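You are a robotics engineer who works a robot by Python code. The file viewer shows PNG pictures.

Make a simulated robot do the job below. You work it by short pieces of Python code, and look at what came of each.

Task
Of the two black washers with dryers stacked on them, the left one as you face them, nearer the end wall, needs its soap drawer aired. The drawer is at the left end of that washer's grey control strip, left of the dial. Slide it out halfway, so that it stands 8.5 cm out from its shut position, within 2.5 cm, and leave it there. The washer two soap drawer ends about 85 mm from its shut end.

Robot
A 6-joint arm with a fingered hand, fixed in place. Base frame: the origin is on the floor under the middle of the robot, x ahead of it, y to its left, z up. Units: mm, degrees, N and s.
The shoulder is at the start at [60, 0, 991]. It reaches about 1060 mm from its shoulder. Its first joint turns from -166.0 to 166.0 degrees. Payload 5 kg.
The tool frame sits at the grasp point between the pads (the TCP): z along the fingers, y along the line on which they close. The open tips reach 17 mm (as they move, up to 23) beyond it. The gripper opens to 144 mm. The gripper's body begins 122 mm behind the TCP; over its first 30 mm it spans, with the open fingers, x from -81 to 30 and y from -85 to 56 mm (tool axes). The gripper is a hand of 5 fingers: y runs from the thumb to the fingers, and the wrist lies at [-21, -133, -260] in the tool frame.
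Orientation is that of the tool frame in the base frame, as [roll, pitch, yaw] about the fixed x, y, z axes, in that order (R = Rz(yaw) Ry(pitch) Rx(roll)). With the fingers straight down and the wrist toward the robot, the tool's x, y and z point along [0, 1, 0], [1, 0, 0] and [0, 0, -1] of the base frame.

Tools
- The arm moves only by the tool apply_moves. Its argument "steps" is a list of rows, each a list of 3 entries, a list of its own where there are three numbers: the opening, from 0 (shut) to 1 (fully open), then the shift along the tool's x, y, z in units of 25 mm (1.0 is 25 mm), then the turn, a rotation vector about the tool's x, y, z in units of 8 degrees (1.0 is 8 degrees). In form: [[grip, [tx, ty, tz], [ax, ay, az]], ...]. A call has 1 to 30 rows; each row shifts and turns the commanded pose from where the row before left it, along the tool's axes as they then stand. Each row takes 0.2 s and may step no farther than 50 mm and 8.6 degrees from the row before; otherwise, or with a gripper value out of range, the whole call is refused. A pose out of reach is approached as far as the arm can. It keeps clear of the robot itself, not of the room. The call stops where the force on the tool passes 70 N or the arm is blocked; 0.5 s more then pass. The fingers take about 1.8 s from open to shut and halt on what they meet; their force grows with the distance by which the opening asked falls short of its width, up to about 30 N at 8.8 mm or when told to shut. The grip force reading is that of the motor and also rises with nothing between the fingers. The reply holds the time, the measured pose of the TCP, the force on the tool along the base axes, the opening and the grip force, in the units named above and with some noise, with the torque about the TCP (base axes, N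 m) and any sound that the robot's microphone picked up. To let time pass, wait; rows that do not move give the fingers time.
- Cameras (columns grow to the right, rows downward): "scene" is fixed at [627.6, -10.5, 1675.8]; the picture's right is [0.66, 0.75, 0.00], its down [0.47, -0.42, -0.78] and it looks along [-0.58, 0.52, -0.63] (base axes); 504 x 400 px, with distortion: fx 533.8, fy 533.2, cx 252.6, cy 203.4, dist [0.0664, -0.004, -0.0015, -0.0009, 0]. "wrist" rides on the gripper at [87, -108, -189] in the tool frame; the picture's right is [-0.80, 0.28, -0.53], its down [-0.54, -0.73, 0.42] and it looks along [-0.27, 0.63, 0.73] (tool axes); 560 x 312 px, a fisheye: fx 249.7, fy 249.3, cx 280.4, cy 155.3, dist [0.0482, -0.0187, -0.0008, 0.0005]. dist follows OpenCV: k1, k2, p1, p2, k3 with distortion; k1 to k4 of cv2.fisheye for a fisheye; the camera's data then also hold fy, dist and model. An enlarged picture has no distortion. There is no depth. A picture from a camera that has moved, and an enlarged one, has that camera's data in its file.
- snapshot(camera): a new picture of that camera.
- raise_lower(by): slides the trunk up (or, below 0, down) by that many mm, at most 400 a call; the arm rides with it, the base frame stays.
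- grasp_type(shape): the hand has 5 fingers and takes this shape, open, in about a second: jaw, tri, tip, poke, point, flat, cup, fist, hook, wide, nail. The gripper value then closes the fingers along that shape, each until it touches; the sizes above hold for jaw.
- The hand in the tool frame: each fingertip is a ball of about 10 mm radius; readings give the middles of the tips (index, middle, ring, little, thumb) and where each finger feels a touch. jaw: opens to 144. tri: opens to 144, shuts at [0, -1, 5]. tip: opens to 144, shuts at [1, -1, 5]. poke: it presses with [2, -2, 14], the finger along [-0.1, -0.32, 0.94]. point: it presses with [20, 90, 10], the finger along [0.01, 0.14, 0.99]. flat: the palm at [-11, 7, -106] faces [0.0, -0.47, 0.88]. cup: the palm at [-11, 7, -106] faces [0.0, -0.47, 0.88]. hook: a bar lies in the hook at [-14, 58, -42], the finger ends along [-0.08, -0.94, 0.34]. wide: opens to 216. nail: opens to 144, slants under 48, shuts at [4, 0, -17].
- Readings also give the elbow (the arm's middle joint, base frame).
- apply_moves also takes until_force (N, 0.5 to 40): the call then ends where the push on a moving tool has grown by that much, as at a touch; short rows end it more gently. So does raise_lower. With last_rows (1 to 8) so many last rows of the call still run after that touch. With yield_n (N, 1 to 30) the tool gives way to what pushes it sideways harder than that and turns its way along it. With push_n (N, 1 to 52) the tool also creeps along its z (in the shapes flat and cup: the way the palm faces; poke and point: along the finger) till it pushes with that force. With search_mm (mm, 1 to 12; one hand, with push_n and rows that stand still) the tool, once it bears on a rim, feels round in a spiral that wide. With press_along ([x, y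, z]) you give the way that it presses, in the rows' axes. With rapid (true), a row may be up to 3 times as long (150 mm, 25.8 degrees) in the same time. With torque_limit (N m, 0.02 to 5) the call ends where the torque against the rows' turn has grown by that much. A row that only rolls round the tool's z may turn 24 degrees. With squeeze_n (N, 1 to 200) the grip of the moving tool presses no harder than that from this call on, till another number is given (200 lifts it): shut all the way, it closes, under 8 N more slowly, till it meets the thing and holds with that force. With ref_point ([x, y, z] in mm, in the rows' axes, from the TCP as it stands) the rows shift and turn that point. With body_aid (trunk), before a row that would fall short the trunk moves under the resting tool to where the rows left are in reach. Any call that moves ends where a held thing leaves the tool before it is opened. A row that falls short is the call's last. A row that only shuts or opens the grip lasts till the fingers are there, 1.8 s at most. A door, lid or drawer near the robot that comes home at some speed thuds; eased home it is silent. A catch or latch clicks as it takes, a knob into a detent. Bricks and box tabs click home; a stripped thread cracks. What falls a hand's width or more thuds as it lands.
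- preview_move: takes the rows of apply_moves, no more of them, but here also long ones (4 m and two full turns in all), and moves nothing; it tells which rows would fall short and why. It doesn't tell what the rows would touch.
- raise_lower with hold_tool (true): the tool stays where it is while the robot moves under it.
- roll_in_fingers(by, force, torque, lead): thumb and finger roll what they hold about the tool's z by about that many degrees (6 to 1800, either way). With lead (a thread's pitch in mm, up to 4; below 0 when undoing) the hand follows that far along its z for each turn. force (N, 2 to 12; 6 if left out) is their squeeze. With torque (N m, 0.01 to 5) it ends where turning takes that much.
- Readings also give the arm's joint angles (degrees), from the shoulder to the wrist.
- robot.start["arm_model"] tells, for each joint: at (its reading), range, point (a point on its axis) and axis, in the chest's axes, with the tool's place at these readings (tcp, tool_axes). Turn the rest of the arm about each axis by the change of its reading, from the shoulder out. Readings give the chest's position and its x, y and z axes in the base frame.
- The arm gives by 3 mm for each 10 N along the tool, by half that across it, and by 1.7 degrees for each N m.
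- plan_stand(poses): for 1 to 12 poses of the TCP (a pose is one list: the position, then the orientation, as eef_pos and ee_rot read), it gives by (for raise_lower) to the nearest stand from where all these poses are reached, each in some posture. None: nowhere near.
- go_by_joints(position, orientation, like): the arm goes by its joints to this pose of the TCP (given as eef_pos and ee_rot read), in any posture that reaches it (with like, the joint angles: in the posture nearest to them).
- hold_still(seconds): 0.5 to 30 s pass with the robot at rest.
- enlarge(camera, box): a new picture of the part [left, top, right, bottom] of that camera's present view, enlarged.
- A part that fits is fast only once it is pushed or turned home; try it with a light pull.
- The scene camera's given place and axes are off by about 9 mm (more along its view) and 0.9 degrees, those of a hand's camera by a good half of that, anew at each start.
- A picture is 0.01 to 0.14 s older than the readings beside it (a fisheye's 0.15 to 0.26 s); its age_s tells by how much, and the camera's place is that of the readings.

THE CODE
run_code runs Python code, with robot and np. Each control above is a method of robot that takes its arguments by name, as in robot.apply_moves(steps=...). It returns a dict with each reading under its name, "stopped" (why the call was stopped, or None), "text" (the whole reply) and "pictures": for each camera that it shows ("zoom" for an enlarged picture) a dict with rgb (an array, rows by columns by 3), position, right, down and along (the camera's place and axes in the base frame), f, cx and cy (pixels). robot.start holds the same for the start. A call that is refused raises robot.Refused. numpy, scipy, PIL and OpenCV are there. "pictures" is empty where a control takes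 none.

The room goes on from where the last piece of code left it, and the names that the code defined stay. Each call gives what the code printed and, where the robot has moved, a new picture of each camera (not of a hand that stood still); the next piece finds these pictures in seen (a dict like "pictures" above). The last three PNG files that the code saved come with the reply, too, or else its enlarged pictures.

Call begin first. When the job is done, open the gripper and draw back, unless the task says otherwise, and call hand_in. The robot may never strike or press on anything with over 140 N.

Request:
begin()

```text
The code runs in /workdir/runs/start0.
clock: 0.0
eef_pos: [40.0, 620.8, 1044.0]
ee_rot: [-180.0, 0.1, 90.0]
force: [0.2, -0.1, -0.6]
wrist_torque: [0.0, 0.01, -0.02]
width: 143.5
finger_force: 0.0
shape: jaw
fingertips: [[9.5, 81.0, 4.3], [-16.1, 81.3, 6.6], [-38.7, 83.1, 0.0], [-61.4, 79.9, -25.9], [0.1, -83.4, 3.1]]
joint angles: [-104.3, 28.7, 0.0, 63.4, -76.5, 119.4, 62.3]
elbow: [7.2, 198.1, 1282.5]
trunk travel left (down, up): [-400.0, 190.0]
chest position: [-0.5, 3.0, 990.3]
chest axes: [[1.0, -0.0002, 0.0007], [0.0002, 1.0, -0.0022], [-0.0007, 0.0022, 1.0]]
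at 0 s; pictures: scene, wrist
```

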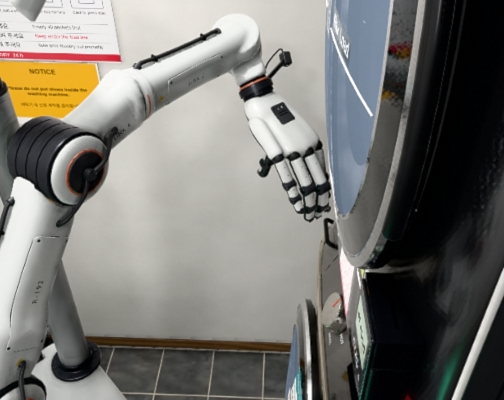

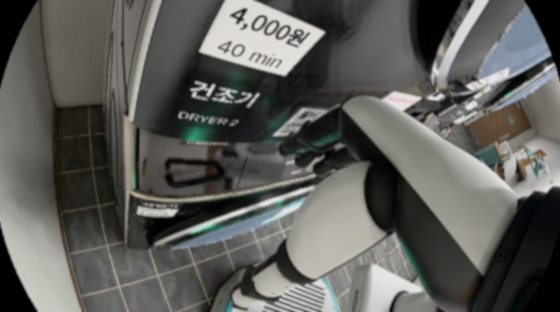

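```python
import numpy as np
from PIL import Image
for k,v in robot.start.items():
    if k=='pictures':
        for c,p in v.items():
            print(c,{a:(b if a!='rgb' else b.shape) for a,b in p.items()})
    else: print(k,v)
r=robot.enlarge(camera='scene',box=[270,170,400,330])
Image.fromarray(r['pictures']['zoom']['rgb']).save('a.png')
r=robot.enlarge(camera='wrist',box=[110,100,330,250])
Image.fromarray(r['pictures']['zoom']['rgb']).save('b.png')
Image.fromarray(robot.start['pictures']['scene']['rgb']).resize((1008,800),Image.LANCZOS).save('c.png')
```

```text
stopped None
text clock: 0.0
eef_pos: [40.0, 620.8, 1044.0]
ee_rot: [-180.0, 0.1, 90.0]
force: [0.2, -0.1, -0.6]
wrist_torque: [0.0, 0.01, -0.02]
width: 143.5
finger_force: 0.0
shape: jaw
fingertips: [[9.5, 81.0, 4.3], [-16.1, 81.3, 6.6], [-38.7, 83.1, 0.0], [-61.4, 79.9, -25.9], [0.1, -83.4, 3.1]]
joint angles: [-104.3, 28.7, 0.0, 63.4, -76.5, 119.4, 62.3]
elbow: [7.2, 198.1, 1282.5]
trunk travel left (down, up): [-400.0, 190.0]
chest position: [-0.5, 3.0, 990.3]
chest axes: [[1.0, -0.0002, 0.0007], [0.0002, 1.0, -0.0022], [-0.0007, 0.0022, 1.0]]
clock 0.0
eef_pos [40.0, 620.8, 1044.0]
ee_rot [-180.0, 0.1, 90.0]
force [0.2, -0.1, -0.6]
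wrist_torque [0.0, 0.01, -0.02]
width 143.5
finger_force 0.0
shape jaw
fingertips [[9.5, 81.0, 4.3], [-16.1, 81.3, 6.6], [-38.7, 83.1, 0.0], [-61.4, 79.9, -25.9], [0.1, -83.4, 3.1]]
joint angles [-104.3, 28.7, 0.0, 63.4, -76.5, 119.4, 62.3]
elbow [7.2, 198.1, 1282.5]
trunk travel left (down, up) [-400.0, 190.0]
chest position [-0.5, 3.0, 990.3]
chest axes [[1.0, -0.0002, 0.0007], [0.0002, 1.0, -0.0022], [-0.0007, 0.0022, 1.0]]
scene {'position': array([ 627.6,  -10.5, 1675.8]), 'right': array([0.6646, 0.7472, 0.    ]), 'down': array([ 0.468 , -0.4163, -0.7795]), 'along': array([-0.5824,  0.5181, -0.6264]), 'f': 533.8, 'cx': 252.6, 'cy': 203.4, 'fy': 533.2, 'dist': array([ 0.0664, -0.004 , -0.0015, -0.0009,  0.    ]), 'model': 'radial', 'age_s': 0.042, 'rgb': (400, 504, 3)}
wrist {'position': array([ -68.2,  708. , 1233.4]), 'right': array([ 0.2833, -0.7963,  0.5344]), 'down': array([-0.7265, -0.542 , -0.4224]), 'along': array([ 0.626 , -0.2686, -0.7321]), 'f': 249.7, 'cx': 280.4, 'cy': 155.3, 'fy': 249.3, 'dist': array([ 0.0482, -0.0187, -0.0008,  0.0005]), 'model': 'fisheye', 'age_s': 0.178, 'rgb': (312, 560, 3)}
arm_model {'at': [-104.32, 28.73, 0.0, 63.42, -76.52, 119.42, 62.29], 'range': [[-164.0, 164.0], [-84.0, 118.0], [0.0, 0.0], [2.0, 147.0], [-164.0, 164.0], [-164.0, 164.0], [-172.0, 172.0]], 'point': [[60.6, -1.8, -171.4], [60.7, -2.2, 0.2], [48.2, 47.0, 93.4], [10.4, 195.2, 292.1], [-22.4, 323.6, 326.6], [-91.4, 593.8, 316.7], [-49.3, 593.9, 260.8]], 'axis': [[-0.0007, 0.0022, -1.0], [-0.9689, -0.2473, 0.0002], [0.0, 0.0, 0.0], [-0.9689, -0.2473, 0.0002], [-0.2472, 0.9683, -0.0352], [-0.312, 0.4057, -0.8591], [0.6009, 0.0023, -0.7993]], 'slides': [False, False, False, False, False, False, False], 'tcp': [41.7, 615.9, 56.5], 'tool_axes': [[0.0006, 1.0, 0.0033],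 [1.0, -0.0006, -0.0011], [-0.0011, 0.0033, -1.0]]}
at 0 s; pictures: a.png, b.png, c.png
```

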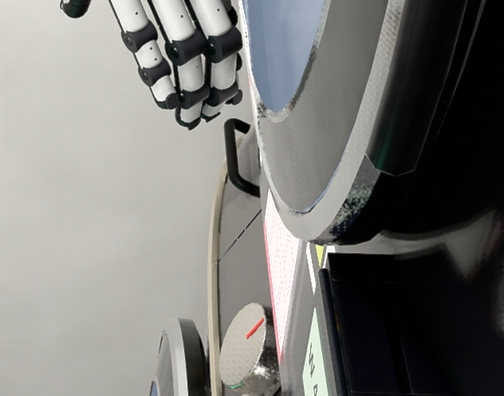

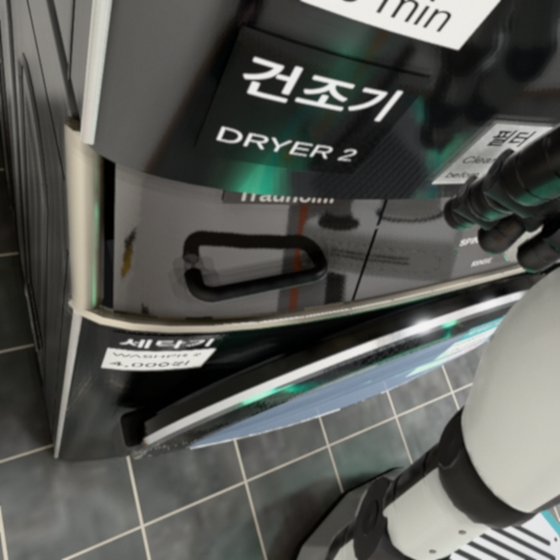

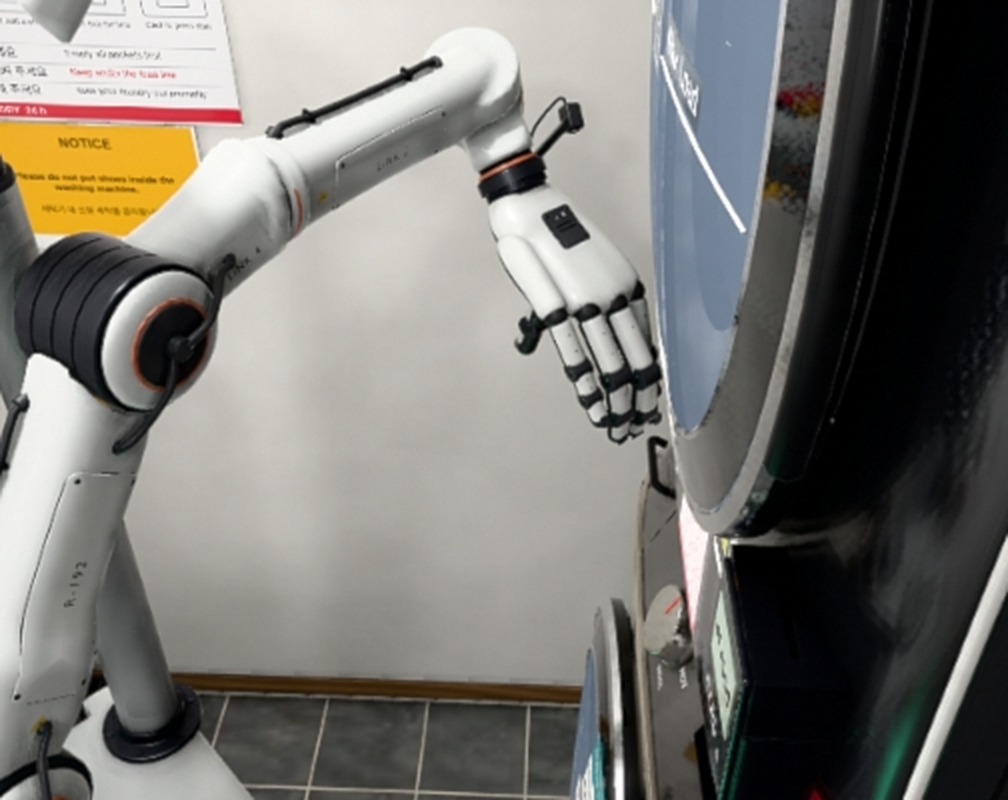

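```python
import cv2
from scipy.spatial.transform import Rotation as Rot
def ray(p,u,v):
    fx=p['f']; fy=p.get('fy',fx)
    K=np.array([[fx,0,p['cx']],[0,fy,p['cy']],[0,0,1.]])
    pt=np.array([[[u,v]]],float)
    m=p.get('model')
    if m=='fisheye': x,y=cv2.fisheye.undistortPoints(pt,K,np.array(p['dist'],float))[0,0]
    elif m=='radial': x,y=cv2.undistortPoints(pt,K,np.array(p['dist'],float))[0,0]
    else: x,y=(u-p['cx'])/fx,(v-p['cy'])/fy
    d=np.array(p['right'])*x+np.array(p['down'])*y+np.array(p['along'])
    return np.array(p['position'],float),d/np.linalg.norm(d)
def proj(p,P):
    P=np.atleast_2d(np.array(P,float))-np.array(p['position'])
    c=np.stack([P@np.array(p['right']),P@np.array(p['down']),P@np.array(p['along'])],1)
    fx=p['f']; fy=p.get('fy',fx)
    K=np.array([[fx,0,p['cx']],[0,fy,p['cy']],[0,0,1.]])
    m=p.get('model')
    if m=='fisheye': return cv2.fisheye.projectPoints(c[:,None,:],np.zeros(3),np.zeros(3),K,np.array(p['dist'],float))[0][:,0]
    d=np.array(p['dist'],float) if m=='radial' else np.zeros(5)
    return cv2.projectPoints(c,np.zeros(3),np.zeros(3),K,d)[0][:,0]
def tri(rays):
    A=np.zeros((3,3));b=np.zeros(3)
    for o,d in rays:
        M=np.eye(3)-np.outer(d,d);A+=M;b+=M@o
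    P=np.linalg.solve(A,b)
    return P,[float(np.linalg.norm(np.cross(P-o,d))) for o,d in rays]
def hit(r,z):
    o,d=r; return o+d*(z-o[2])/d[2]
np.set_printoptions(precision=1,suppress=True)
zs=robot.enlarge(camera='scene',box=[305,205,365,265])['pictures']['zoom']
zw=robot.enlarge(camera='wrist',box=[150,135,250,215])['pictures']['zoom']
for z in (zs,zw): print({a:(b if a!='rgb' else b.shape) for a,b in z.items()})
Image.fromarray(zs['rgb']).resize((1008,800),Image.LANCZOS).save('a.png')
Image.fromarray(zw['rgb']).save('b.png')
S0=robot.start['pictures']['scene'];W0=robot.start['pictures']['wrist']
print([hit(ray(S0,*q),0) for q in [(90,346),(290,353),(112,348),(101,372),(213,352),(208,398),(264,354),(262,398)]])
print([hit(ray(W0,*q),0) for q in [(57,107),(103,105),(62,200),(82,300),(126,247)]])
```

```text
{'position': array([ 627.6,  -10.5, 1675.8]), 'right': array([0.7, 0.7, 0. ]), 'down': array([ 0.5, -0.4, -0.8]), 'along': array([-0.6,  0.5, -0.6]), 'f': 3521.1, 'cx': -290.6, 'cy': -10.9, 'age_s': 0.042, 'rgb': (396, 504, 3)}
{'position': array([ -68.2,  708. , 1233.4]), 'right': array([ 0.3, -0.8,  0.5]), 'down': array([-0.7, -0.5, -0.4]), 'along': array([ 0.6, -0.3, -0.7]), 'f': 1227.5, 'cx': 710.1, 'cy': 171.2, 'age_s': 0.178, 'rgb': (560, 560, 3)}
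[array([-697.6,  357. ,    0. ]), array([-176.8,  890.6,    0. ]), array([-635. ,  412.7,    0. ]), array([-570.9,  332.4,    0. ]), array([-369.8,  680.5,    0. ]), array([-235.2,  552.8,    0. ]), array([-237.5,  815.7,    0. ]), array([-111.9,  690.8,    0. ])]
[array([ 392. , 1522.9,    0. ]), array([ 569.2, 1321.7,    0. ]), array([  36.6, 1155.8,    0. ]), array([-291.1,  846.2,    0. ]), array([ 27.9, 782.1,   0. ])]
at 0 s; pictures: a.png, b.png
```

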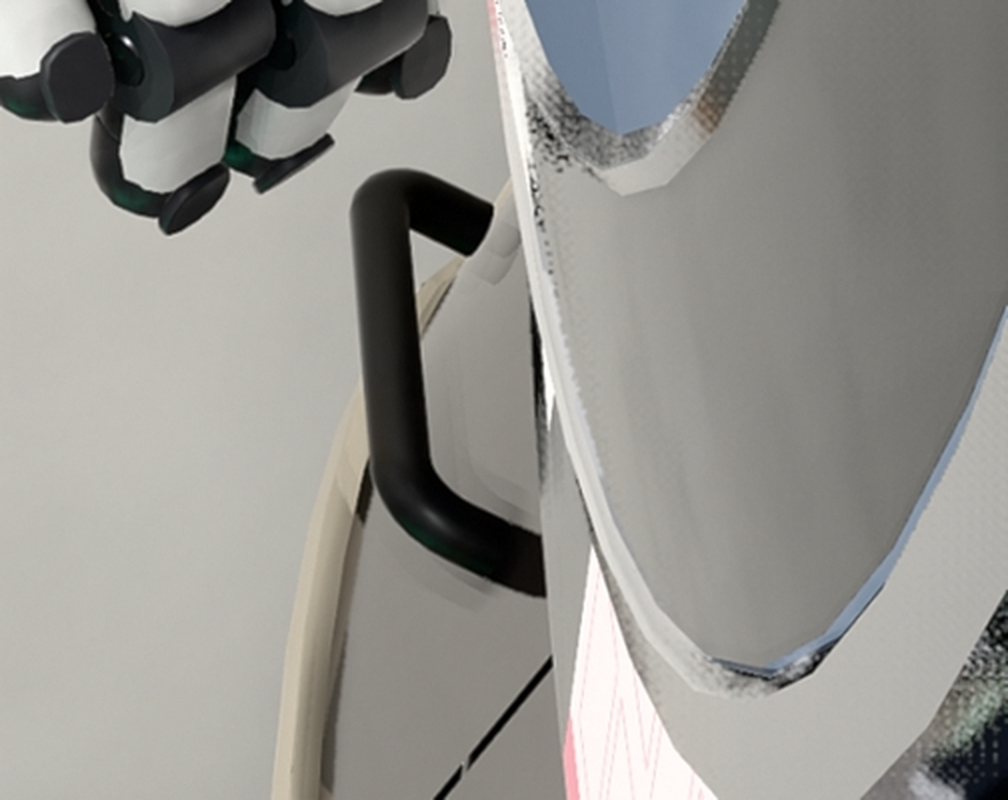

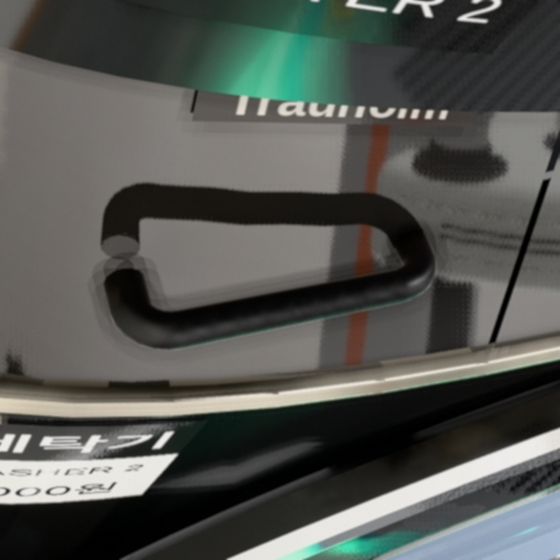

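```python
np.set_printoptions(precision=3,suppress=True)
A,e=tri([ray(zs,388/2,200/2),ray(zw,148,326)]);print(A,e)
B,e=tri([ray(zs,408/2,490/2),ray(zw,415,284)]);print(B,e)
C,e=tri([ray(zs,480/2,230/2),ray(zw,123,266)]);print(C,e)
print(B-A,np.linalg.norm(B-A),np.degrees(np.arctan2(*(B-A)[[1,0]])))
```

```text
[ 61.21  715.458 900.427] [1.968416653275161, 1.9684166532752219]
[112.42  661.068 902.279] [0.2615990056289382, 0.261599005628909]
[ 73.302 728.456 894.818] [3.737059536828372, 3.7370595368286432]
[ 51.21  -54.39    1.852] 74.72752554603264 -46.724824072444065
at 0 s; pictures: none, as the robot has not moved
```

```python
from scipy.optimize import least_squares
AM=robot.start['arm_model']
def fk(q,chest=np.array([-0.5,3.0,990.3])):
    R=np.eye(3);t=np.zeros(3);pts=[]
    for i in range(7):
        p=np.array(AM['point'][i]);a=np.array(AM['axis'][i])
        pts.append(R@p+t+chest)
        if np.linalg.norm(a)<.5: continue
        Ri=Rot.from_rotvec(a/np.linalg.norm(a)*np.radians(q[i]-AM['at'][i])).as_matrix()
        t=t+R@(p-Ri@p);R=R@Ri
    return R@np.array(AM['tcp'])+t+chest,R@np.array(AM['tool_axes']).T,np.array(pts)
idx=[0,1,3,4,5,6]
def ik(P,R,q0,chest=np.array([-0.5,3.0,990.3])):
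    def f(x):
        q=np.zeros(7);q[idx]=x
        p,r,_=fk(q,chest)
        return np.r_[p-P,300*Rot.from_matrix(r@R.T).as_rotvec()]
    lo=np.array([AM['range'][i][0] for i in idx]);hi=np.array([AM['range'][i][1] for i in idx])
    s=least_squares(f,np.clip(np.array(q0)[idx],lo+.1,hi-.1),bounds=(lo,hi))
    q=np.zeros(7);q[idx]=s.x
    return q,np.linalg.norm(s.fun)
n=np.array([1,1,0])/2**.5; l=np.array([-1,1,0])/2**.5; up=np.array([0,0,1.])
def room(P): P=np.array(P); return np.stack([P@n,P@l,P@up],-1)
def base(a,b,c): return a*n+b*l+c*up
def ori(pitch,yup=True):
    z=n*np.cos(np.radians(pitch))-up*np.sin(np.radians(pitch))
    x=l if yup else -l
    return np.stack([x,np.cross(z,x),z],1)
def eul(R): return Rot.from_matrix(R).as_euler('xyz',degrees=True)
H=(A+B)/2; print(room(H))
np.set_printoptions(precision=0,suppress=True)
rng=np.random.default_rng(0)
print(room(fk(AM['at'])[2]))
for yup in (True,False):
  for pitch in (0,20):
    R=ori(pitch,yup);sols=[]
    for k in range(25):
        q0=AM['at'] if k==0 else [rng.uniform(*r) for r in AM['range']]
        q,e=ik(H,R,q0)
        if e<1 and not any(np.abs(q-s).max()<2 for s in sols): sols.append(q)
    print('yup',yup,'pitch',pitch)
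    for q in sols:
        q2,e=ik(H-150*n,R,q)
        print('  ',q,'elbow',room(fk(q)[2][3]),'wrist',room(fk(q)[2][5]),'| out',q2,round(e))
```

```text
[548.062 425.288 901.353]
[[  43.  -42.  819.]
 [  43.  -42.  990.]
 [  69.    2. 1084.]
 [ 147.  133. 1282.]
 [ 215.  247. 1317.]
 [ 357.  487. 1307.]
 [ 387.  457. 1251.]]
yup True pitch 0
   [-106.   60.    0.   99.  116. -154.   45.] elbow [ 199.  242. 1137.] wrist [288. 404. 768.] | out [-124.   53.    0.  111.  143. -164.   56.] 23
yup True pitch 20
   [-109.   45.    0.  109. -159.  116.  118.] elbow [ 163.  207. 1215.] wrist [258. 404. 865.] | out [-127.   41.    0.  117. -150.  129.  112.] 0
   [-109.   45.    0.  109.   98. -116.   15.] elbow [ 163.  207. 1215.] wrist [258. 404. 865.] | out [-127.   41.    0.  117.  122. -129.   24.] 0
yup False pitch 0
   [-108.   30.    0.  101.  122.  -56.  131.] elbow [ 138.  148. 1276.] wrist [ 288.  447. 1035.] | out [-124.   24.    0.  111.  131.  -68.  143.] 0
   [-108.   30.    0.  101.  -88.   56.  -79.] elbow [ 138.  148. 1276.] wrist [ 288.  447. 1035.] | out [-124.   24.    0.  111.  -86.   68.  -74.] 0
yup False pitch 20
   [-103.   28.    0.   92.  157.  -56.   96.] elbow [ 150.  128. 1285.] wrist [ 349.  447. 1116.] | out [-117.   19.    0.  105.  156.  -62.  113.] 0
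   [-103.   28.    0.   92.  -53.   56. -114.] elbow [ 150.  128. 1284.] wrist [ 349.  447. 1116.] | out [-117.   19.    0.  105.  -57.   62. -100.] 0
at 0 s; pictures: none, as the robot has not moved
```

```python
np.set_printoptions(precision=1,suppress=True)
last=robot.start
def pose(r=None):
    r=r or last
    return np.array(r['eef_pos'],float),Rot.from_euler('xyz',r['ee_rot'],degrees=True).as_matrix()
cmd=list(pose()); grip=1.0
def rows_for(poses,g,step=25,ang=6,start=None):
    P,R=start or cmd
    rows=[]
    for P2,R2 in poses:
        rv=Rot.from_matrix(R.T@R2).as_rotvec()
        N=int(max(1,np.ceil(np.linalg.norm(P2-P)/step-1e-6),np.ceil(np.degrees(np.linalg.norm(rv))/ang-1e-6)))
        dP=(P2-P)/N; dR=Rot.from_rotvec(rv/N).as_matrix()
        for i in range(N):
            rows.append([float(g),(R.T@dP/25).tolist(),(np.degrees(rv/N)/8).tolist()])
            P=P+dP;R=R@dR
    return rows
def show(r):
    P,R=pose(r)
    print('t',r['clock'],'room',room(P),'rot',r['ee_rot'],'F(room)',room(r['force']),'w',r['width'],'ff',r['finger_force'],'stopped',r['stopped'])
def move(poses,g=None,step=25,ang=6,tail=0,**kw):
    global last,cmd,grip
    if g is not None: grip=g
    rows=rows_for(poses,grip,step,ang)+[[float(grip),[0,0,0],[0,0,0]]]*tail
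    for i in range(0,len(rows),30):
        r=robot.apply_moves(steps=rows[i:i+30],**kw); last=r; show(r)
        if r['stopped']:
            cmd=list(pose(r)); print(r['text']); return r
    cmd=[np.array(poses[-1][0],float),poses[-1][1]]
    return r
P,R=cmd
r=move([(P-120*n,R)])
print(r['text'])
W1=robot.snapshot(camera='wrist')['pictures']['wrist']
u,v=proj(W1,H)[0];print(u,v)
zw1=robot.enlarge(camera='wrist',box=[int(u-50),int(v-50),int(u+50),int(v+50)])['pictures']['zoom']
Image.fromarray(zw1['rgb']).save('a.png')
```

```text
t 1.3 room [ 465.7  409.1 1045.3] rot [179.9, 0.1, 89.9] F(room) [ 0.4 -0.1  0.5] w 143.5 ff 0.2 stopped None
clock: 1.3
eef_pos: [40.0, 618.6, 1045.3]
ee_rot: [179.9, 0.1, 89.9]
force: [0.3, 0.2, 0.5]
wrist_torque: [-0.01, 0.05, -0.04]
width: 143.5
finger_force: 0.2
shape: jaw
fingertips: [[9.5, 81.0, 4.3], [-16.1, 81.3, 6.6], [-38.7, 83.1, 0.0], [-61.4, 79.9, -25.9], [0.1, -83.4, 3.1]]
joint angles: [-104.5, 28.4, 0.0, 63.9, -76.6, 119.6, 62.4]
elbow: [7.9, 197.9, 1283.7]
out of reach, approached as far as the arm can: row 1 (row 1: the arm would meet the robot's body; short by 21.0 mm and 0.0 degrees)
joints allow a turn about the tool's z of: [20.0, -200.0]
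trunk travel left (down, up): [-400.0, 190.0]
chest position: [-0.5, 3.0, 990.3]
chest axes: [[1.0, 0.0, 0.0007], [0.0, 1.0, -0.0022], [-0.0007, 0.0022, 1.0]]
196.57520157706233 181.21977501035207
at 1 s; pictures: scene, wrist, a.png
```

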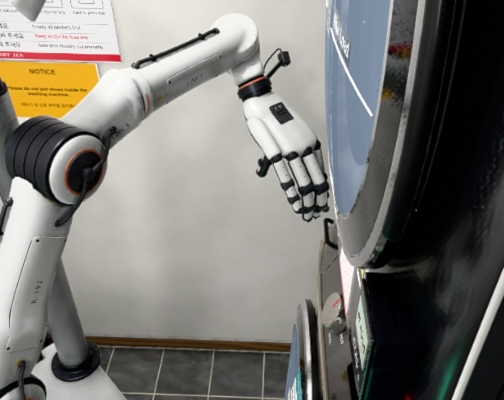

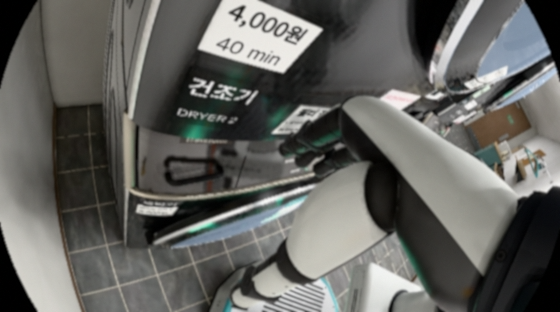

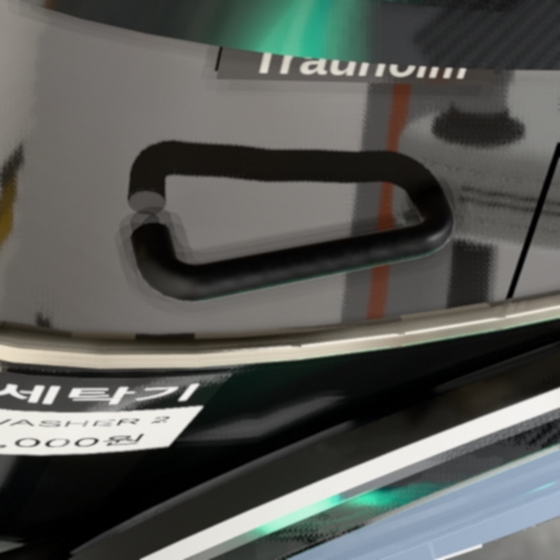

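```python
cmd=list(pose())
def prev(poses,step=25,ang=6,start=None):
    rows=rows_for(poses,grip,step,ang,start)
    try:
        r=robot.preview_move(steps=rows); print(len(rows),'rows:',r['text'])
    except robot.Refused as e: print('refused',e)
P,R=cmd
for d in (-n,-up,l,-l,up):
    print(room(d)); prev([(P+50*d,R)])
q0=np.array(last['joint angles'] if 'joint angles' in last else last['joint_angles'])
print(last.keys())
for pitch in (0,15,30):
  for back in (0,90,150):
    Rg=ori(pitch,False)
    print(pitch,back,robot.plan_stand(poses=[list(H-back*n)+list(eul(Rg))])['text'])
```

```text
[-1.  0.  0.]
2 rows: would fall short: row 1, 2 (row 1: the arm would meet the robot's body; short by 25.0 mm and 0.0 degrees; no clear posture reaches the last pose from here; it does with the tool turned by [0.0, 15.0, 0.0] degrees about the base axes; with body_aid the robot looks for a place from which the rows are in reach)
fingertips at the last pose, as now bent (base frame): [[84.0, 591.0, 1040.0], [85.0, 566.0, 1039.0], [86.0, 543.0, 1045.0], [83.0, 521.0, 1071.0], [-80.0, 582.0, 1042.0]]
[ 0.  0. -1.]
2 rows: every row is in reach
fingertips at the last pose, as now bent (base frame): [[120.0, 626.0, 990.0], [121.0, 601.0, 989.0], [122.0, 578.0, 995.0], [119.0, 556.0, 1021.0], [-44.0, 617.0, 992.0]]
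[0. 1. 0.]
2 rows: would fall short: row 1, 2 (row 1: the arm would meet the robot's body; short by 23.0 mm and 0.0 degrees; the last pose is in reach with the trunk moved by -50.0 mm; with body_aid the robot looks for a place from which the rows are in reach)
fingertips at the last pose, as now bent (base frame): [[84.0, 661.0, 1040.0], [85.0, 636.0, 1039.0], [86.0, 613.0, 1045.0], [83.0, 591.0, 1071.0], [-80.0, 652.0, 1042.0]]
[ 0. -1.  0.]
2 rows: every row is in reach
fingertips at the last pose, as now bent (base frame): [[155.0, 591.0, 1040.0], [156.0, 566.0, 1039.0], [157.0, 543.0, 1045.0], [154.0, 521.0, 1071.0], [-9.0, 582.0, 1042.0]]
[0. 0. 1.]
2 rows: every row is in reach
fingertips at the last pose, as now bent (base frame): [[120.0, 626.0, 1090.0], [121.0, 601.0, 1089.0], [122.0, 578.0, 1095.0], [119.0, 556.0, 1121.0], [-44.0, 617.0, 1092.0]]
dict_keys(['stopped', 'text', 'clock', 'eef_pos', 'ee_rot', 'force', 'wrist_torque', 'width', 'finger_force', 'shape', 'fingertips', 'joint angles', 'elbow', 'out of reach, approached as far as the arm can', "joints allow a turn about the tool's z of", 'trunk travel left (down, up)', 'chest position', 'chest axes', 'pictures'])
0 0 by: -400.0
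0 90 by: None
0 150 by: None
15 0 by: 0.0
15 90 by: None
15 150 by: None
30 0 by: 0.0
30 90 by: None
30 150 by: None
at 1 s; pictures: scene, wrist
```

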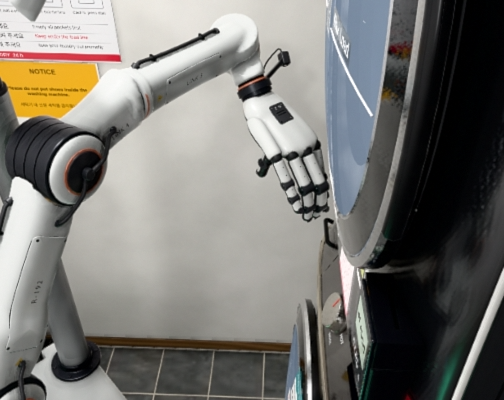

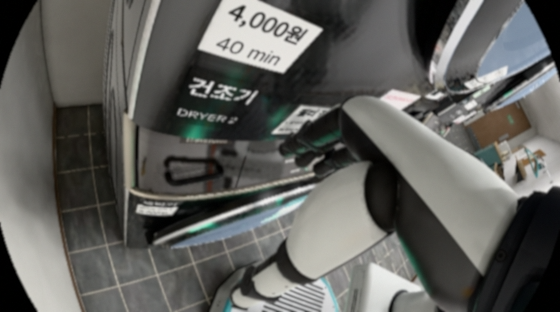

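```python
z=robot.enlarge(camera='scene',box=[0,0,252,200])['pictures']['zoom'];Image.fromarray(z['rgb']).resize((1008,792),Image.LANCZOS).save('a.png')
z=robot.enlarge(camera='scene',box=[0,200,252,400])['pictures']['zoom'];Image.fromarray(z['rgb']).resize((1008,792),Image.LANCZOS).save('b.png')
Image.fromarray(seen['wrist']['rgb']).resize((1400,780),Image.LANCZOS).save('c.png')
for zz in (300,400,500,600,700,800): print(zz,hit(ray(S0,75,362),zz))
print(proj(S0,fk(q0)[2]))
```

```text
300 [-438.5  231.1  300. ]
400 [-361.1  213.6  400. ]
500 [-283.6  196.   500. ]
600 [-206.1  178.4  600. ]
700 [-128.6  160.9  700. ]
800 [-51.1 143.3 800. ]
[[ 21.7 451.7]
 [-10.4 391.1]
 [  2.4 324.2]
 [ 58.8 150.7]
 [126.5  89.1]
 [237.5  35.1]
 [253.1  72.2]]
at 1 s; pictures: a.png, b.png, c.png
```

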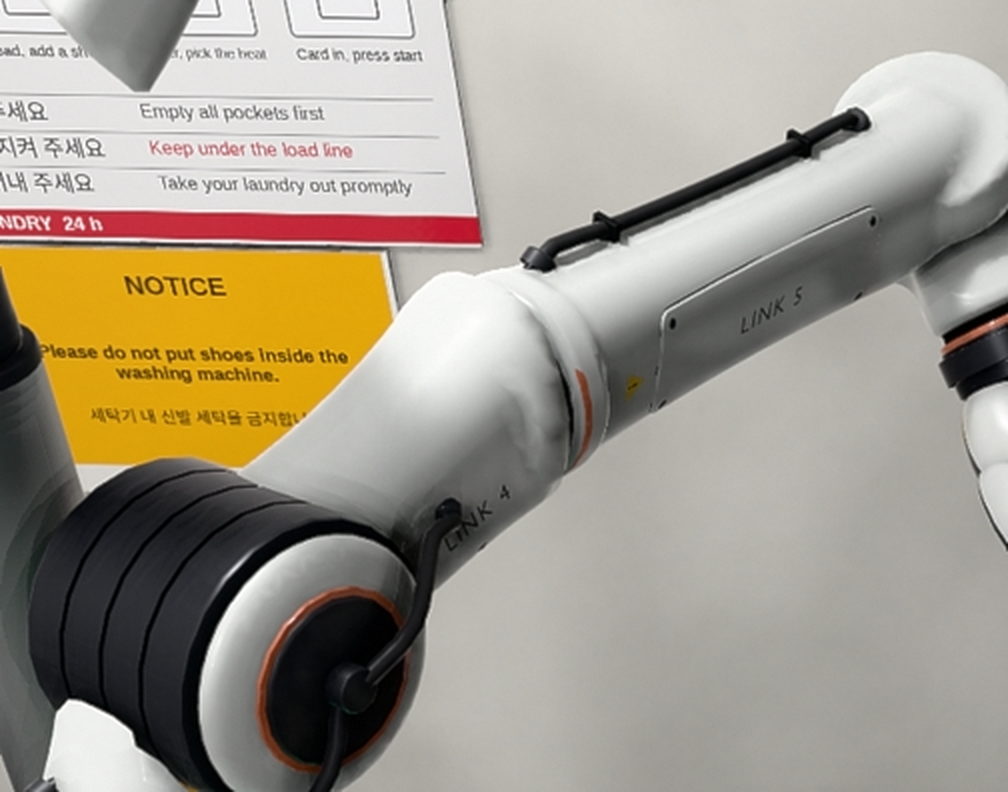

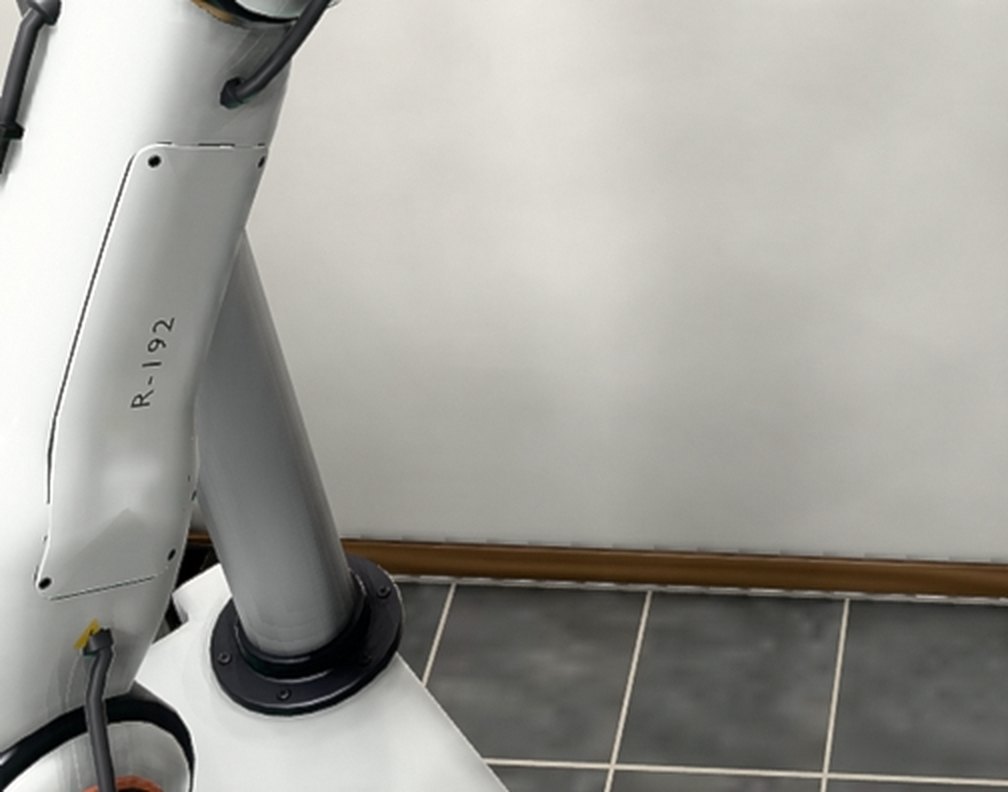

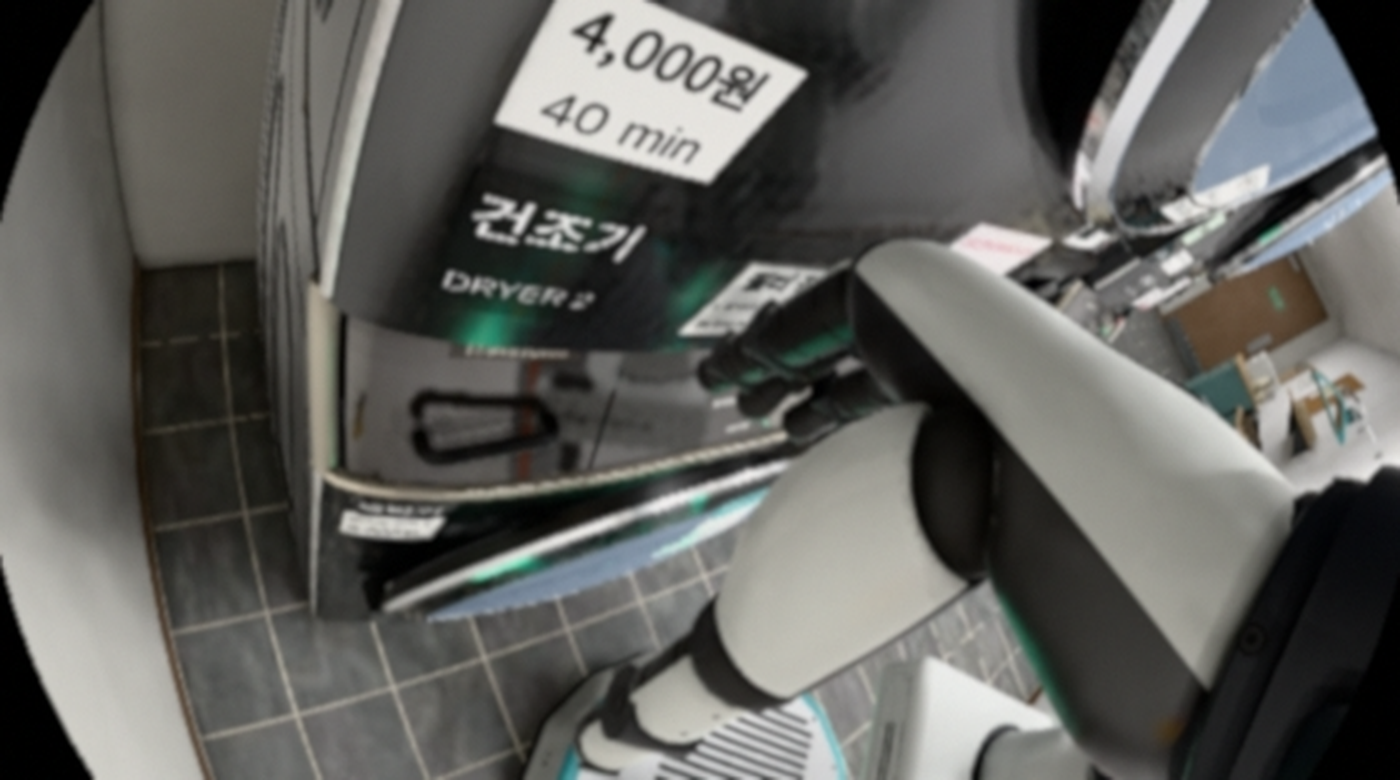

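```python
np.set_printoptions(precision=0,suppress=True)
def ori2(yaw,pitch):
    return Rot.from_rotvec(up*np.radians(yaw)).as_matrix()@ori(pitch,False)
qs=np.array([-100,30,0,101,-88,56,-79.])
for pitch in (0,10,20,30):
  for yaw in (20,30,40,50):
    R=ori2(yaw,pitch)
    out=[]
    for back in (0,85,130):
        q,e=ik(H-back*n,R,qs); out.append((q,e))
    ps=robot.plan_stand(poses=[list(H-b*n)+list(eul(R)) for b in (0,85,130)])['text']
    print(pitch,yaw,out[0][0],out[1][0],out[2][0],[round(e) for q,e in out],'wrist',room(fk(out[0][0])[2][5]),ps)
```

```text
0 20 [-103.   21.    0.  116. -105.   34.  -67.] [-112.   16.    0.  123. -103.   42.  -66.] [-118.   14.    0.  126. -101.   46.  -65.] [0, 0, 0] wrist [ 296.  356. 1035.] by: None
0 30 [ -98.   18.    0.  121. -122.   23.  -54.] [-108.   12.    0.  129. -116.   31.  -56.] [-114.   10.    0.  132. -112.   36.  -58.] [0, 0, 0] wrist [ 312.  314. 1035.] by: None
0 40 [ -92.   16.    0.  124. -158.   16.  -25.] [-102.    9.    0.  133. -141.   22.  -39.] [-108.    6.    0.  137. -132.   26.  -44.] [0, 0, 0] wrist [ 335.  274. 1035.] by: None
0 50 [ -86.   15.    0.  124.  -26.  -16. -152.] [ -98.    7.    0.  134. -164.   16.  -22.] [-102.    4.    0.  139. -164.   19.  -21.] [0, 15, 4] wrist [ 364.  240. 1035.] by: 0.0
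10 20 [-101.   19.    0.  111.  -71.   31. -100.] [-110.   14.    0.  119.  -75.   37.  -91.] [-115.   11.    0.  122.  -76.   41.  -88.] [0, 0, 0] wrist [ 322.  366. 1078.] by: None
10 30 [ -97.   16.    0.  115.  -67.   19. -107.] [-106.   10.    0.  124.  -77.   25.  -94.] [-111.    7.    0.  127.  -78.   29.  -90.] [0, 0, 0] wrist [ 335.  327. 1078.] by: None
10 40 [ -92.   15.    0.  118.  -44.    8. -135.] [-101.    7.    0.  127.  -74.   13. -101.] [-106.    4.    0.  131.  -79.   17.  -94.] [0, 0, 0] wrist [ 356.  292. 1078.] by: 0.0
10 50 [ -87.   14.    0.  118. -130.   -9.  -51.] [ -95.    6.    0.  129.   -9.    3. -172.] [-100.    2.    0.  133.  -67.    5. -112.] [0, 1, 0] wrist [ 382.  260. 1078.] by: 0.0
20 20 [ -98.   20.    0.  103.  -44.   38. -131.] [-107.   14.    0.  112.  -50.   40. -120.] [-112.   11.    0.  116.  -53.   43. -114.] [0, 0, 0] wrist [ 354.  377. 1116.] by: None
20 30 [ -95.   18.    0.  107.  -33.   30. -148.] [-103.   11.    0.  117.  -42.   32. -132.] [-109.    7.    0.  121.  -47.   34. -125.] [0, 0, 0] wrist [ 365.  344. 1116.] by: None
20 40 [ -91.   16.    0.  110.  -16.   26. -172.] [-100.    8.    0.  120.  -28.   25. -154.] [-105.    5.    0.  124.  -35.   26. -143.] [1, 0, 0] wrist [ 381.  314. 1115.] by: 0.0
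20 50 [ -87.   15.    0.  110. -163.  -26.  -10.] [ -97.    7.    0.  122.  -17.   21. -172.] [-100.    3.    0.  126.  -15.   21. -172.] [0, 14, 1] wrist [ 404.  287. 1116.] by: 100.0
30 20 [ -96.   23.    0.   95.  -30.   51. -152.] [-104.   16.    0.  105.  -34.   50. -141.] [-108.   13.    0.  109.  -36.   51. -136.] [0, 0, 0] wrist [ 392.  391. 1147.] by: None
30 30 [ -94.   21.    0.   98.  -23.   47. -166.] [-101.   13.    0.  108.  -28.   45. -155.] [-106.   10.    0.  113.  -30.   46. -149.] [0, 0, 0] wrist [ 400.  365. 1147.] by: 0.0
30 40 [ -94.   19.    0.  102.  -22.   41. -172.] [ -98.   11.    0.  111.  -20.   42. -171.] [-103.    8.    0.  115.  -23.   42. -165.] [22, 0, 0] wrist [ 391.  351. 1137.] by: -300.0
30 50 [ -94.   18.    0.  106.  -25.   35. -172.] [ -99.   10.    0.  115.  -22.   36. -172.] [-102.    6.    0.  118.  -21.   37. -172.] [55, 32, 20] wrist [ 373.  342. 1120.] by: -100.0
at 1 s; pictures: scene, wrist
```

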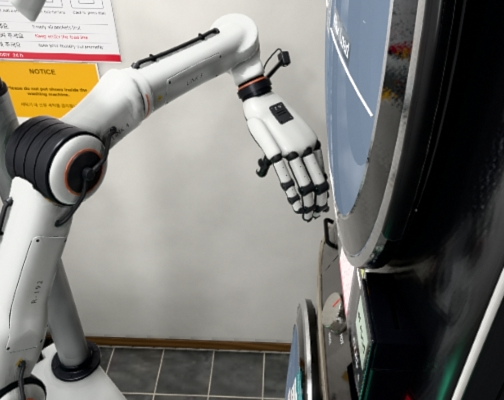

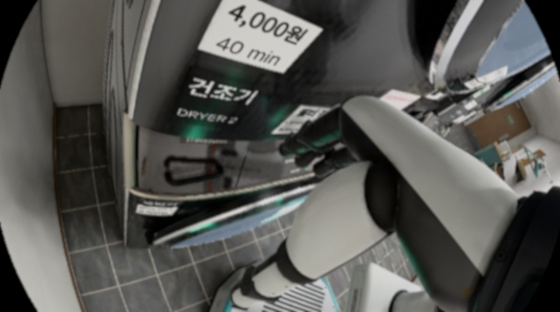

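```python
S=seen['scene'];W=seen['wrist']
def hitl(r,lv):
    o,d=r; return room(o+d*(lv-o@l)/(d@l))
def hitn(r,nv):
    o,d=r; return room(o+d*(nv-o@n)/(d@n))
for q in [(325,30),(326,100),(332,200),(345,255),(360,267),(333,310),(300,305),(310,300)]:
    print(q,[hitl(ray(S,*q),lv) for lv in (0,100,200,300,400)])
print('wrist')
for q in [(132,122),(129,190),(128,245),(437,85),(432,70),(155,243),(200,48),(322,29),(283,73),(175,115),(170,197),(250,185)]:
    print(q,[hitn(ray(W,*q),nv) for nv in (520,545,570,595)])
z=robot.enlarge(camera='wrist',box=[380,0,540,140])['pictures']['zoom'];Image.fromarray(z['rgb']).save('a.png')
```

```text
(325, 30) [array([ 472.,   -0., 1504.]), array([ 479.,  100., 1466.]), array([ 487.,  200., 1428.]), array([ 495.,  300., 1390.]), array([ 503.,  400., 1352.])]
(326, 100) [array([ 478.,    0., 1439.]), array([ 488.,  100., 1387.]), array([ 497.,  200., 1334.]), array([ 506.,  300., 1282.]), array([ 515.,  400., 1229.])]
(332, 200) [array([ 495.,    0., 1321.]), array([ 508.,  100., 1243.]), array([ 521.,  200., 1164.]), array([ 534.,  300., 1085.]), array([ 547.,  400., 1007.])]
(345, 255) [array([ 517.,    0., 1241.]), array([ 535.,  100., 1144.]), array([ 553.,  200., 1048.]), array([571., 300., 952.]), array([589., 400., 855.])]
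(360, 267) [array([ 537.,    0., 1222.]), array([ 559.,  100., 1122.]), array([ 581.,  200., 1021.]), array([604., 300., 921.]), array([626., 400., 820.])]
(333, 310) [array([ 512.,    0., 1143.]), array([ 529.,  100., 1025.]), array([546., 200., 907.]), array([563., 300., 789.]), array([580., 400., 671.])]
(300, 305) [array([ 470.,    0., 1150.]), array([ 478.,  100., 1033.]), array([485., 200., 917.]), array([493., 300., 800.]), array([500., 400., 683.])]
(310, 300) [array([ 482.,    0., 1160.]), array([ 492.,  100., 1046.]), array([503., 200., 931.]), array([513., 300., 817.]), array([523., 400., 703.])]
wrist
(132, 122) [array([ 520.,  532., 1121.]), array([ 545.,  527., 1081.]), array([ 570.,  521., 1040.]), array([595., 515., 999.])]
(129, 190) [array([ 520.,  530., 1010.]), array([545., 524., 929.]), array([570., 517., 848.]), array([595., 511., 767.])]
(128, 245) [array([520., 531., 556.]), array([545., 525., 311.]), array([570., 519.,  66.]), array([ 595.,  512., -179.])]
(437, 85) [array([ 520.,  245., 1185.]), array([ 545.,  135., 1168.]), array([ 570.,   25., 1150.]), array([ 595.,  -85., 1132.])]
(432, 70) [array([ 520.,  308., 1199.]), array([ 545.,  221., 1186.]), array([ 570.,  134., 1174.]), array([ 595.,   47., 1161.])]
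(155, 243) [array([520., 444., 415.]), array([545., 406., 119.]), array([ 570.,  368., -178.]), array([ 595.,  330., -474.])]
(200, 48) [array([ 520.,  511., 1172.]), array([ 545.,  498., 1150.]), array([ 570.,  485., 1127.]), array([ 595.,  471., 1105.])]
(322, 29) [array([ 520.,  463., 1194.]), array([ 545.,  432., 1179.]), array([ 570.,  401., 1164.]), array([ 595.,  370., 1150.])]
(283, 73) [array([ 520.,  462., 1162.]), array([ 545.,  431., 1136.]), array([ 570.,  400., 1109.]), array([ 595.,  369., 1083.])]
(175, 115) [array([ 520.,  510., 1125.]), array([ 545.,  496., 1085.]), array([ 570.,  482., 1046.]), array([ 595.,  468., 1006.])]
(170, 197) [array([520., 482., 955.]), array([545., 458., 854.]), array([570., 434., 753.]), array([595., 410., 652.])]
(250, 185) [array([520., 355., 923.]), array([545., 285., 811.]), array([570., 215., 698.]), array([595., 145., 586.])]
at 1 s; pictures: a.png
```

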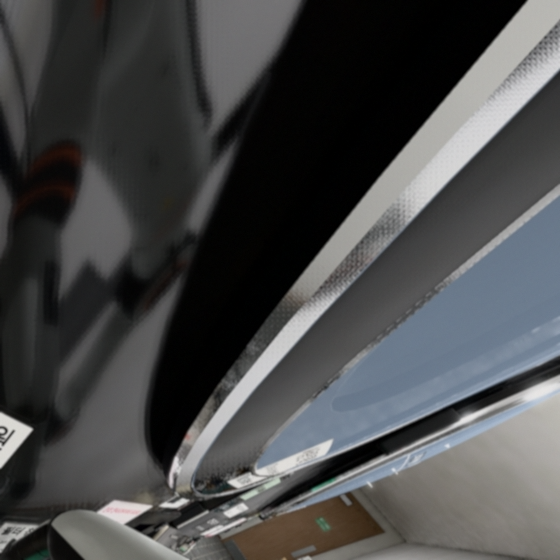

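```python
def ori3(yaw,pitch):
    return Rot.from_rotvec(l*np.radians(pitch)).as_matrix()@ori2(yaw,0)
for yaw,pitch in [(35,15),(35,20),(40,15),(40,20),(35,25),(40,25),(45,20)]:
    R=ori3(yaw,pitch)
    Ps=[H-100*R[:,2],H,H-90*n,H-90*n-60*R[:,2]]
    out=[ik(P,R,qs) for P in Ps]
    ps=robot.plan_stand(poses=[list(P)+list(eul(R)) for P in Ps])['text']
    print(yaw,pitch,[o[0][idx] for o in out],[round(e) for q,e in out],ps)
HP=np.array([[x,y,z] for x in(-82,34) for y in (-94,103) for z in (-100,16)]+[[87+a,-108+b,-189+c] for a in(-30,30) for b in(-30,30) for c in(-30,30)])
def env(P,R):
    pts=room(HP@R.T+P); return pts[:8].max(0),pts[8:].max(0),pts.min(0)
```

```text
35 15 [array([ -94.,   -1.,  132.,  -24.,   11., -144.]), array([ -91.,   15.,  116.,  -13.,   10., -157.]), array([-100.,    7.,  126.,  -52.,   12., -113.]), array([-104.,   -3.,  135.,  -55.,   14., -109.])] [0, 0, 0, 0] by: 0.0
35 20 [array([ -92.,   -1.,  128.,   -1.,   18., -170.]), array([ -90.,   15.,  113.,    0.,   17., -172.]), array([ -98.,    7.,  124.,  -19.,   15., -146.]), array([-101.,   -3.,  132.,  -24.,   17., -140.])] [0, 4, 0, 0] by: 100.0
40 15 [array([ -89.,   -2.,  133., -149.,   -9.,  -16.]), array([ -88.,   14.,  117., -147.,   -9.,  -18.]), array([ -97.,    6.,  128.,  -24.,    5., -142.]), array([ -99.,   -4.,  137.,  -33.,    7., -133.])] [0, 0, 0, 0] by: 0.0
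40 20 [array([ -87.,   -2.,  130., -146.,  -18.,  -13.]), array([ -87.,   15.,  114., -145.,  -17.,  -15.]), array([ -96.,    6.,  125.,    4.,   12., -172.]), array([ -97.,   -4.,  134.,    4.,   13., -172.])] [0, 0, 4, 0] by: 0.0
35 25 [array([ -91.,   -1.,  124.,   -1.,   26., -172.]), array([ -90.,   16.,  110.,   -0.,   24., -172.]), array([ -96.,    7.,  121.,   -1.,   20., -165.]), array([ -99.,   -3.,  129.,   -6.,   23., -160.])] [11, 15, 0, 0] by: 0.0
40 25 [array([ -85.,   -1.,  126., -143.,  -27.,  -10.]), array([ -86.,   15.,  111., -143.,  -25.,  -11.]), array([ -96.,    6.,  122.,    4.,   18., -172.]), array([ -97.,   -4.,  131.,    4.,   20., -172.])] [0, 0, 15, 12] by: 0.0
45 20 [array([ -82.,   -1.,  130., -125.,  -22.,  -38.]), array([ -84.,   15.,  114., -127.,  -21.,  -36.]), array([ -93.,    6.,  126., -132.,  -13.,  -29.]), array([ -93.,   -5.,  135., -136.,  -14.,  -24.])] [0, 0, 0, 0] by: 0.0
at 1 s; pictures: scene, wrist
```

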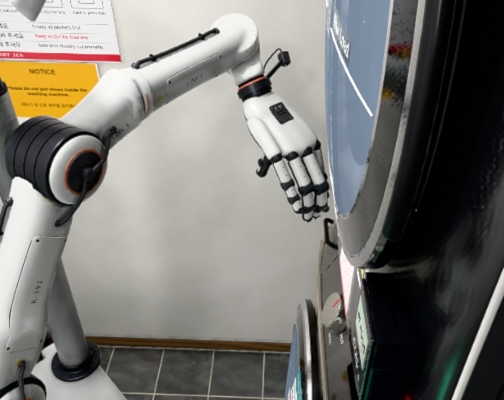

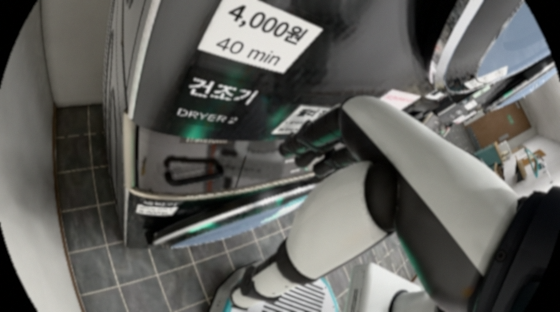

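```python
for dz in (0,-100,-200):
  ch=np.array([-0.5,3.0,990.3+dz])
  for yaw,pitch in [(30,10),(30,15),(33,10),(33,15),(30,20),(35,10),(35,5)]:
    R=ori3(yaw,pitch)
    Ps=[H-80*R[:,2],H,H-90*n,H-90*n-50*R[:,2]]
    out=[ik(P,R,np.array([-95,10,0,110,-30,30,-140.]),ch) for P in Ps]
    print(dz,yaw,pitch,*[o[0][idx] for o in out],[round(e) for q,e in out])
```

```text
0 30 10 [-99.   4. 129. -80.  16. -87.] [-95.  16. 117. -72.  13. -96.] [-105.    9.  126.  -84.   21.  -81.] [-109.    2.  133.  -84.   24.  -80.] [0, 0, 0, 0]
0 30 15 [ -97.    3.  127.  -46.   16. -121.] [ -94.   15.  114.  -38.   15. -131.] [-103.    8.  124.  -59.   18. -104.] [-106.    1.  131.  -61.   21. -101.] [0, 0, 0, 0]
0 33 10 [-97.   3. 131. -82.  11. -87.] [-94.  15. 118. -71.   9. -98.] [-103.    8.  127.  -87.   16.  -79.] [-107.    1.  135.  -87.   19.  -78.] [0, 0, 0, 0]
0 33 15 [ -95.    3.  128.  -35.   12. -133.] [ -92.   15.  115.  -25.   12. -144.] [-102.    7.  125.  -56.   14. -108.] [-104.   -0.  132.  -58.   17. -105.] [0, 0, 0, 0]
0 30 20 [ -95.    3.  123.  -21.   21. -147.] [ -92.   16.  111.  -16.   20. -154.] [-101.    8.  122.  -35.   20. -128.] [-104.    0.  128.  -38.   22. -124.] [0, 0, 0, 0]
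0 35 10 [-95.   3. 132. -84.   8. -85.] [ -93.   15.  118.  -69.    7. -101.] [-102.    7.  128.  -90.   14.  -77.] [-105.    0.  136.  -89.   16.  -76.] [0, 0, 0, 0]
0 35 5 [ -97.    5.  134. -124.   15.  -50.] [ -94.   15.  121. -119.   11.  -55.] [-104.    9.  130. -113.   20.  -58.] [-107.    2.  138. -112.   22.  -58.] [0, 0, 0, 0]
-100 30 10 [ -99.   -5.  123.  -44.   27. -131.] [ -95.    7.  111.  -38.   24. -137.] [-105.   -0.  120.  -52.   29. -120.] [-109.   -8.  127.  -55.   33. -117.] [0, 0, 0, 0]
-100 30 15 [ -97.   -4.  119.  -29.   31. -147.] [ -94.    8.  108.  -24.   29. -152.] [-103.   -0.  118.  -37.   31. -134.] [-106.   -8.  124.  -40.   35. -131.] [0, 0, 0, 0]
-100 33 10 [ -97.   -6.  125.  -36.   23. -140.] [ -94.    7.  112.  -30.   21. -146.] [-103.   -1.  122.  -48.   25. -125.] [-107.   -9.  128.  -50.   28. -122.] [0, 0, 0, 0]
-100 33 15 [ -95.   -5.  121.  -21.   29. -156.] [ -92.    7.  109.  -16.   27. -161.] [-102.   -1.  119.  -32.   28. -141.] [-104.   -9.  125.  -35.   31. -138.] [0, 0, 0, 0]
-100 30 20 [ -95.   -4.  115.  -19.   37. -159.] [ -92.    9.  105.  -15.   35. -163.] [-101.    0.  115.  -26.   35. -146.] [-104.   -7.  120.  -29.   38. -143.] [0, 0, 0, 0]
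-100 35 10 [ -95.   -6.  125.  -28.   21. -148.] [ -93.    6.  113.  -23.   19. -154.] [-102.   -2.  123.  -43.   23. -130.] [-105.  -10.  129.  -46.   26. -126.] [0, 0, 0, 0]
-100 35 5 [ -97.   -6.  129.  -54.   17. -122.] [ -94.    6.  116.  -46.   15. -130.] [-104.   -2.  125.  -65.   22. -109.] [-107.   -9.  132.  -66.   25. -107.] [0, 0, 0, 0]
-200 30 10 [ -99.   -9.  113.  -34.   41. -150.] [ -95.    3.  102.  -30.   38. -154.] [-105.   -5.  111.  -41.   43. -140.] [-109.  -12.  117.  -44.   46. -137.] [0, 0, 0, 0]
-200 30 15 [ -97.   -8.  109.  -27.   47. -159.] [ -94.    4.   98.  -23.   44. -163.] [-103.   -4.  108.  -33.   46. -149.] [-106.  -12.  113.  -36.   50. -146.] [0, 0, 0, 0]
-200 33 10 [ -97.  -10.  115.  -28.   39. -157.] [ -94.    2.  103.  -24.   36. -161.] [-103.   -6.  112.  -36.   39. -146.] [-107.  -14.  118.  -39.   43. -143.] [0, 0, 0, 0]
-200 33 15 [ -95.   -9.  110.  -21.   45. -166.] [ -92.    3.   99.  -17.   43. -169.] [-102.   -6.  109.  -27.   44. -155.] [-104.  -13.  115.  -30.   47. -152.] [0, 0, 0, 0]
-200 30 20 [ -95.   -6.  104.  -21.   54. -166.] [ -92.    6.   94.  -18.   51. -169.] [-101.   -3.  104.  -26.   51. -157.] [-104.  -10.  109.  -28.   55. -154.] [0, 0, 0, 0]
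-200 35 10 [ -95.  -11.  115.  -23.   37. -163.] [ -93.    2.  104.  -19.   35. -167.] [-102.   -7.  113.  -32.   38. -150.] [-105.  -15.  119.  -35.   41. -147.] [0, 0, 0, 0]
-200 35 5 [ -97.  -12.  119.  -33.   31. -152.] [ -94.    1.  107.  -28.   29. -157.] [-104.   -8.  116.  -43.   34. -139.] [-107.  -15.  123.  -46.   37. -136.] [0, 0, 0, 0]
at 1 s; pictures: none, as the robot has not moved
```

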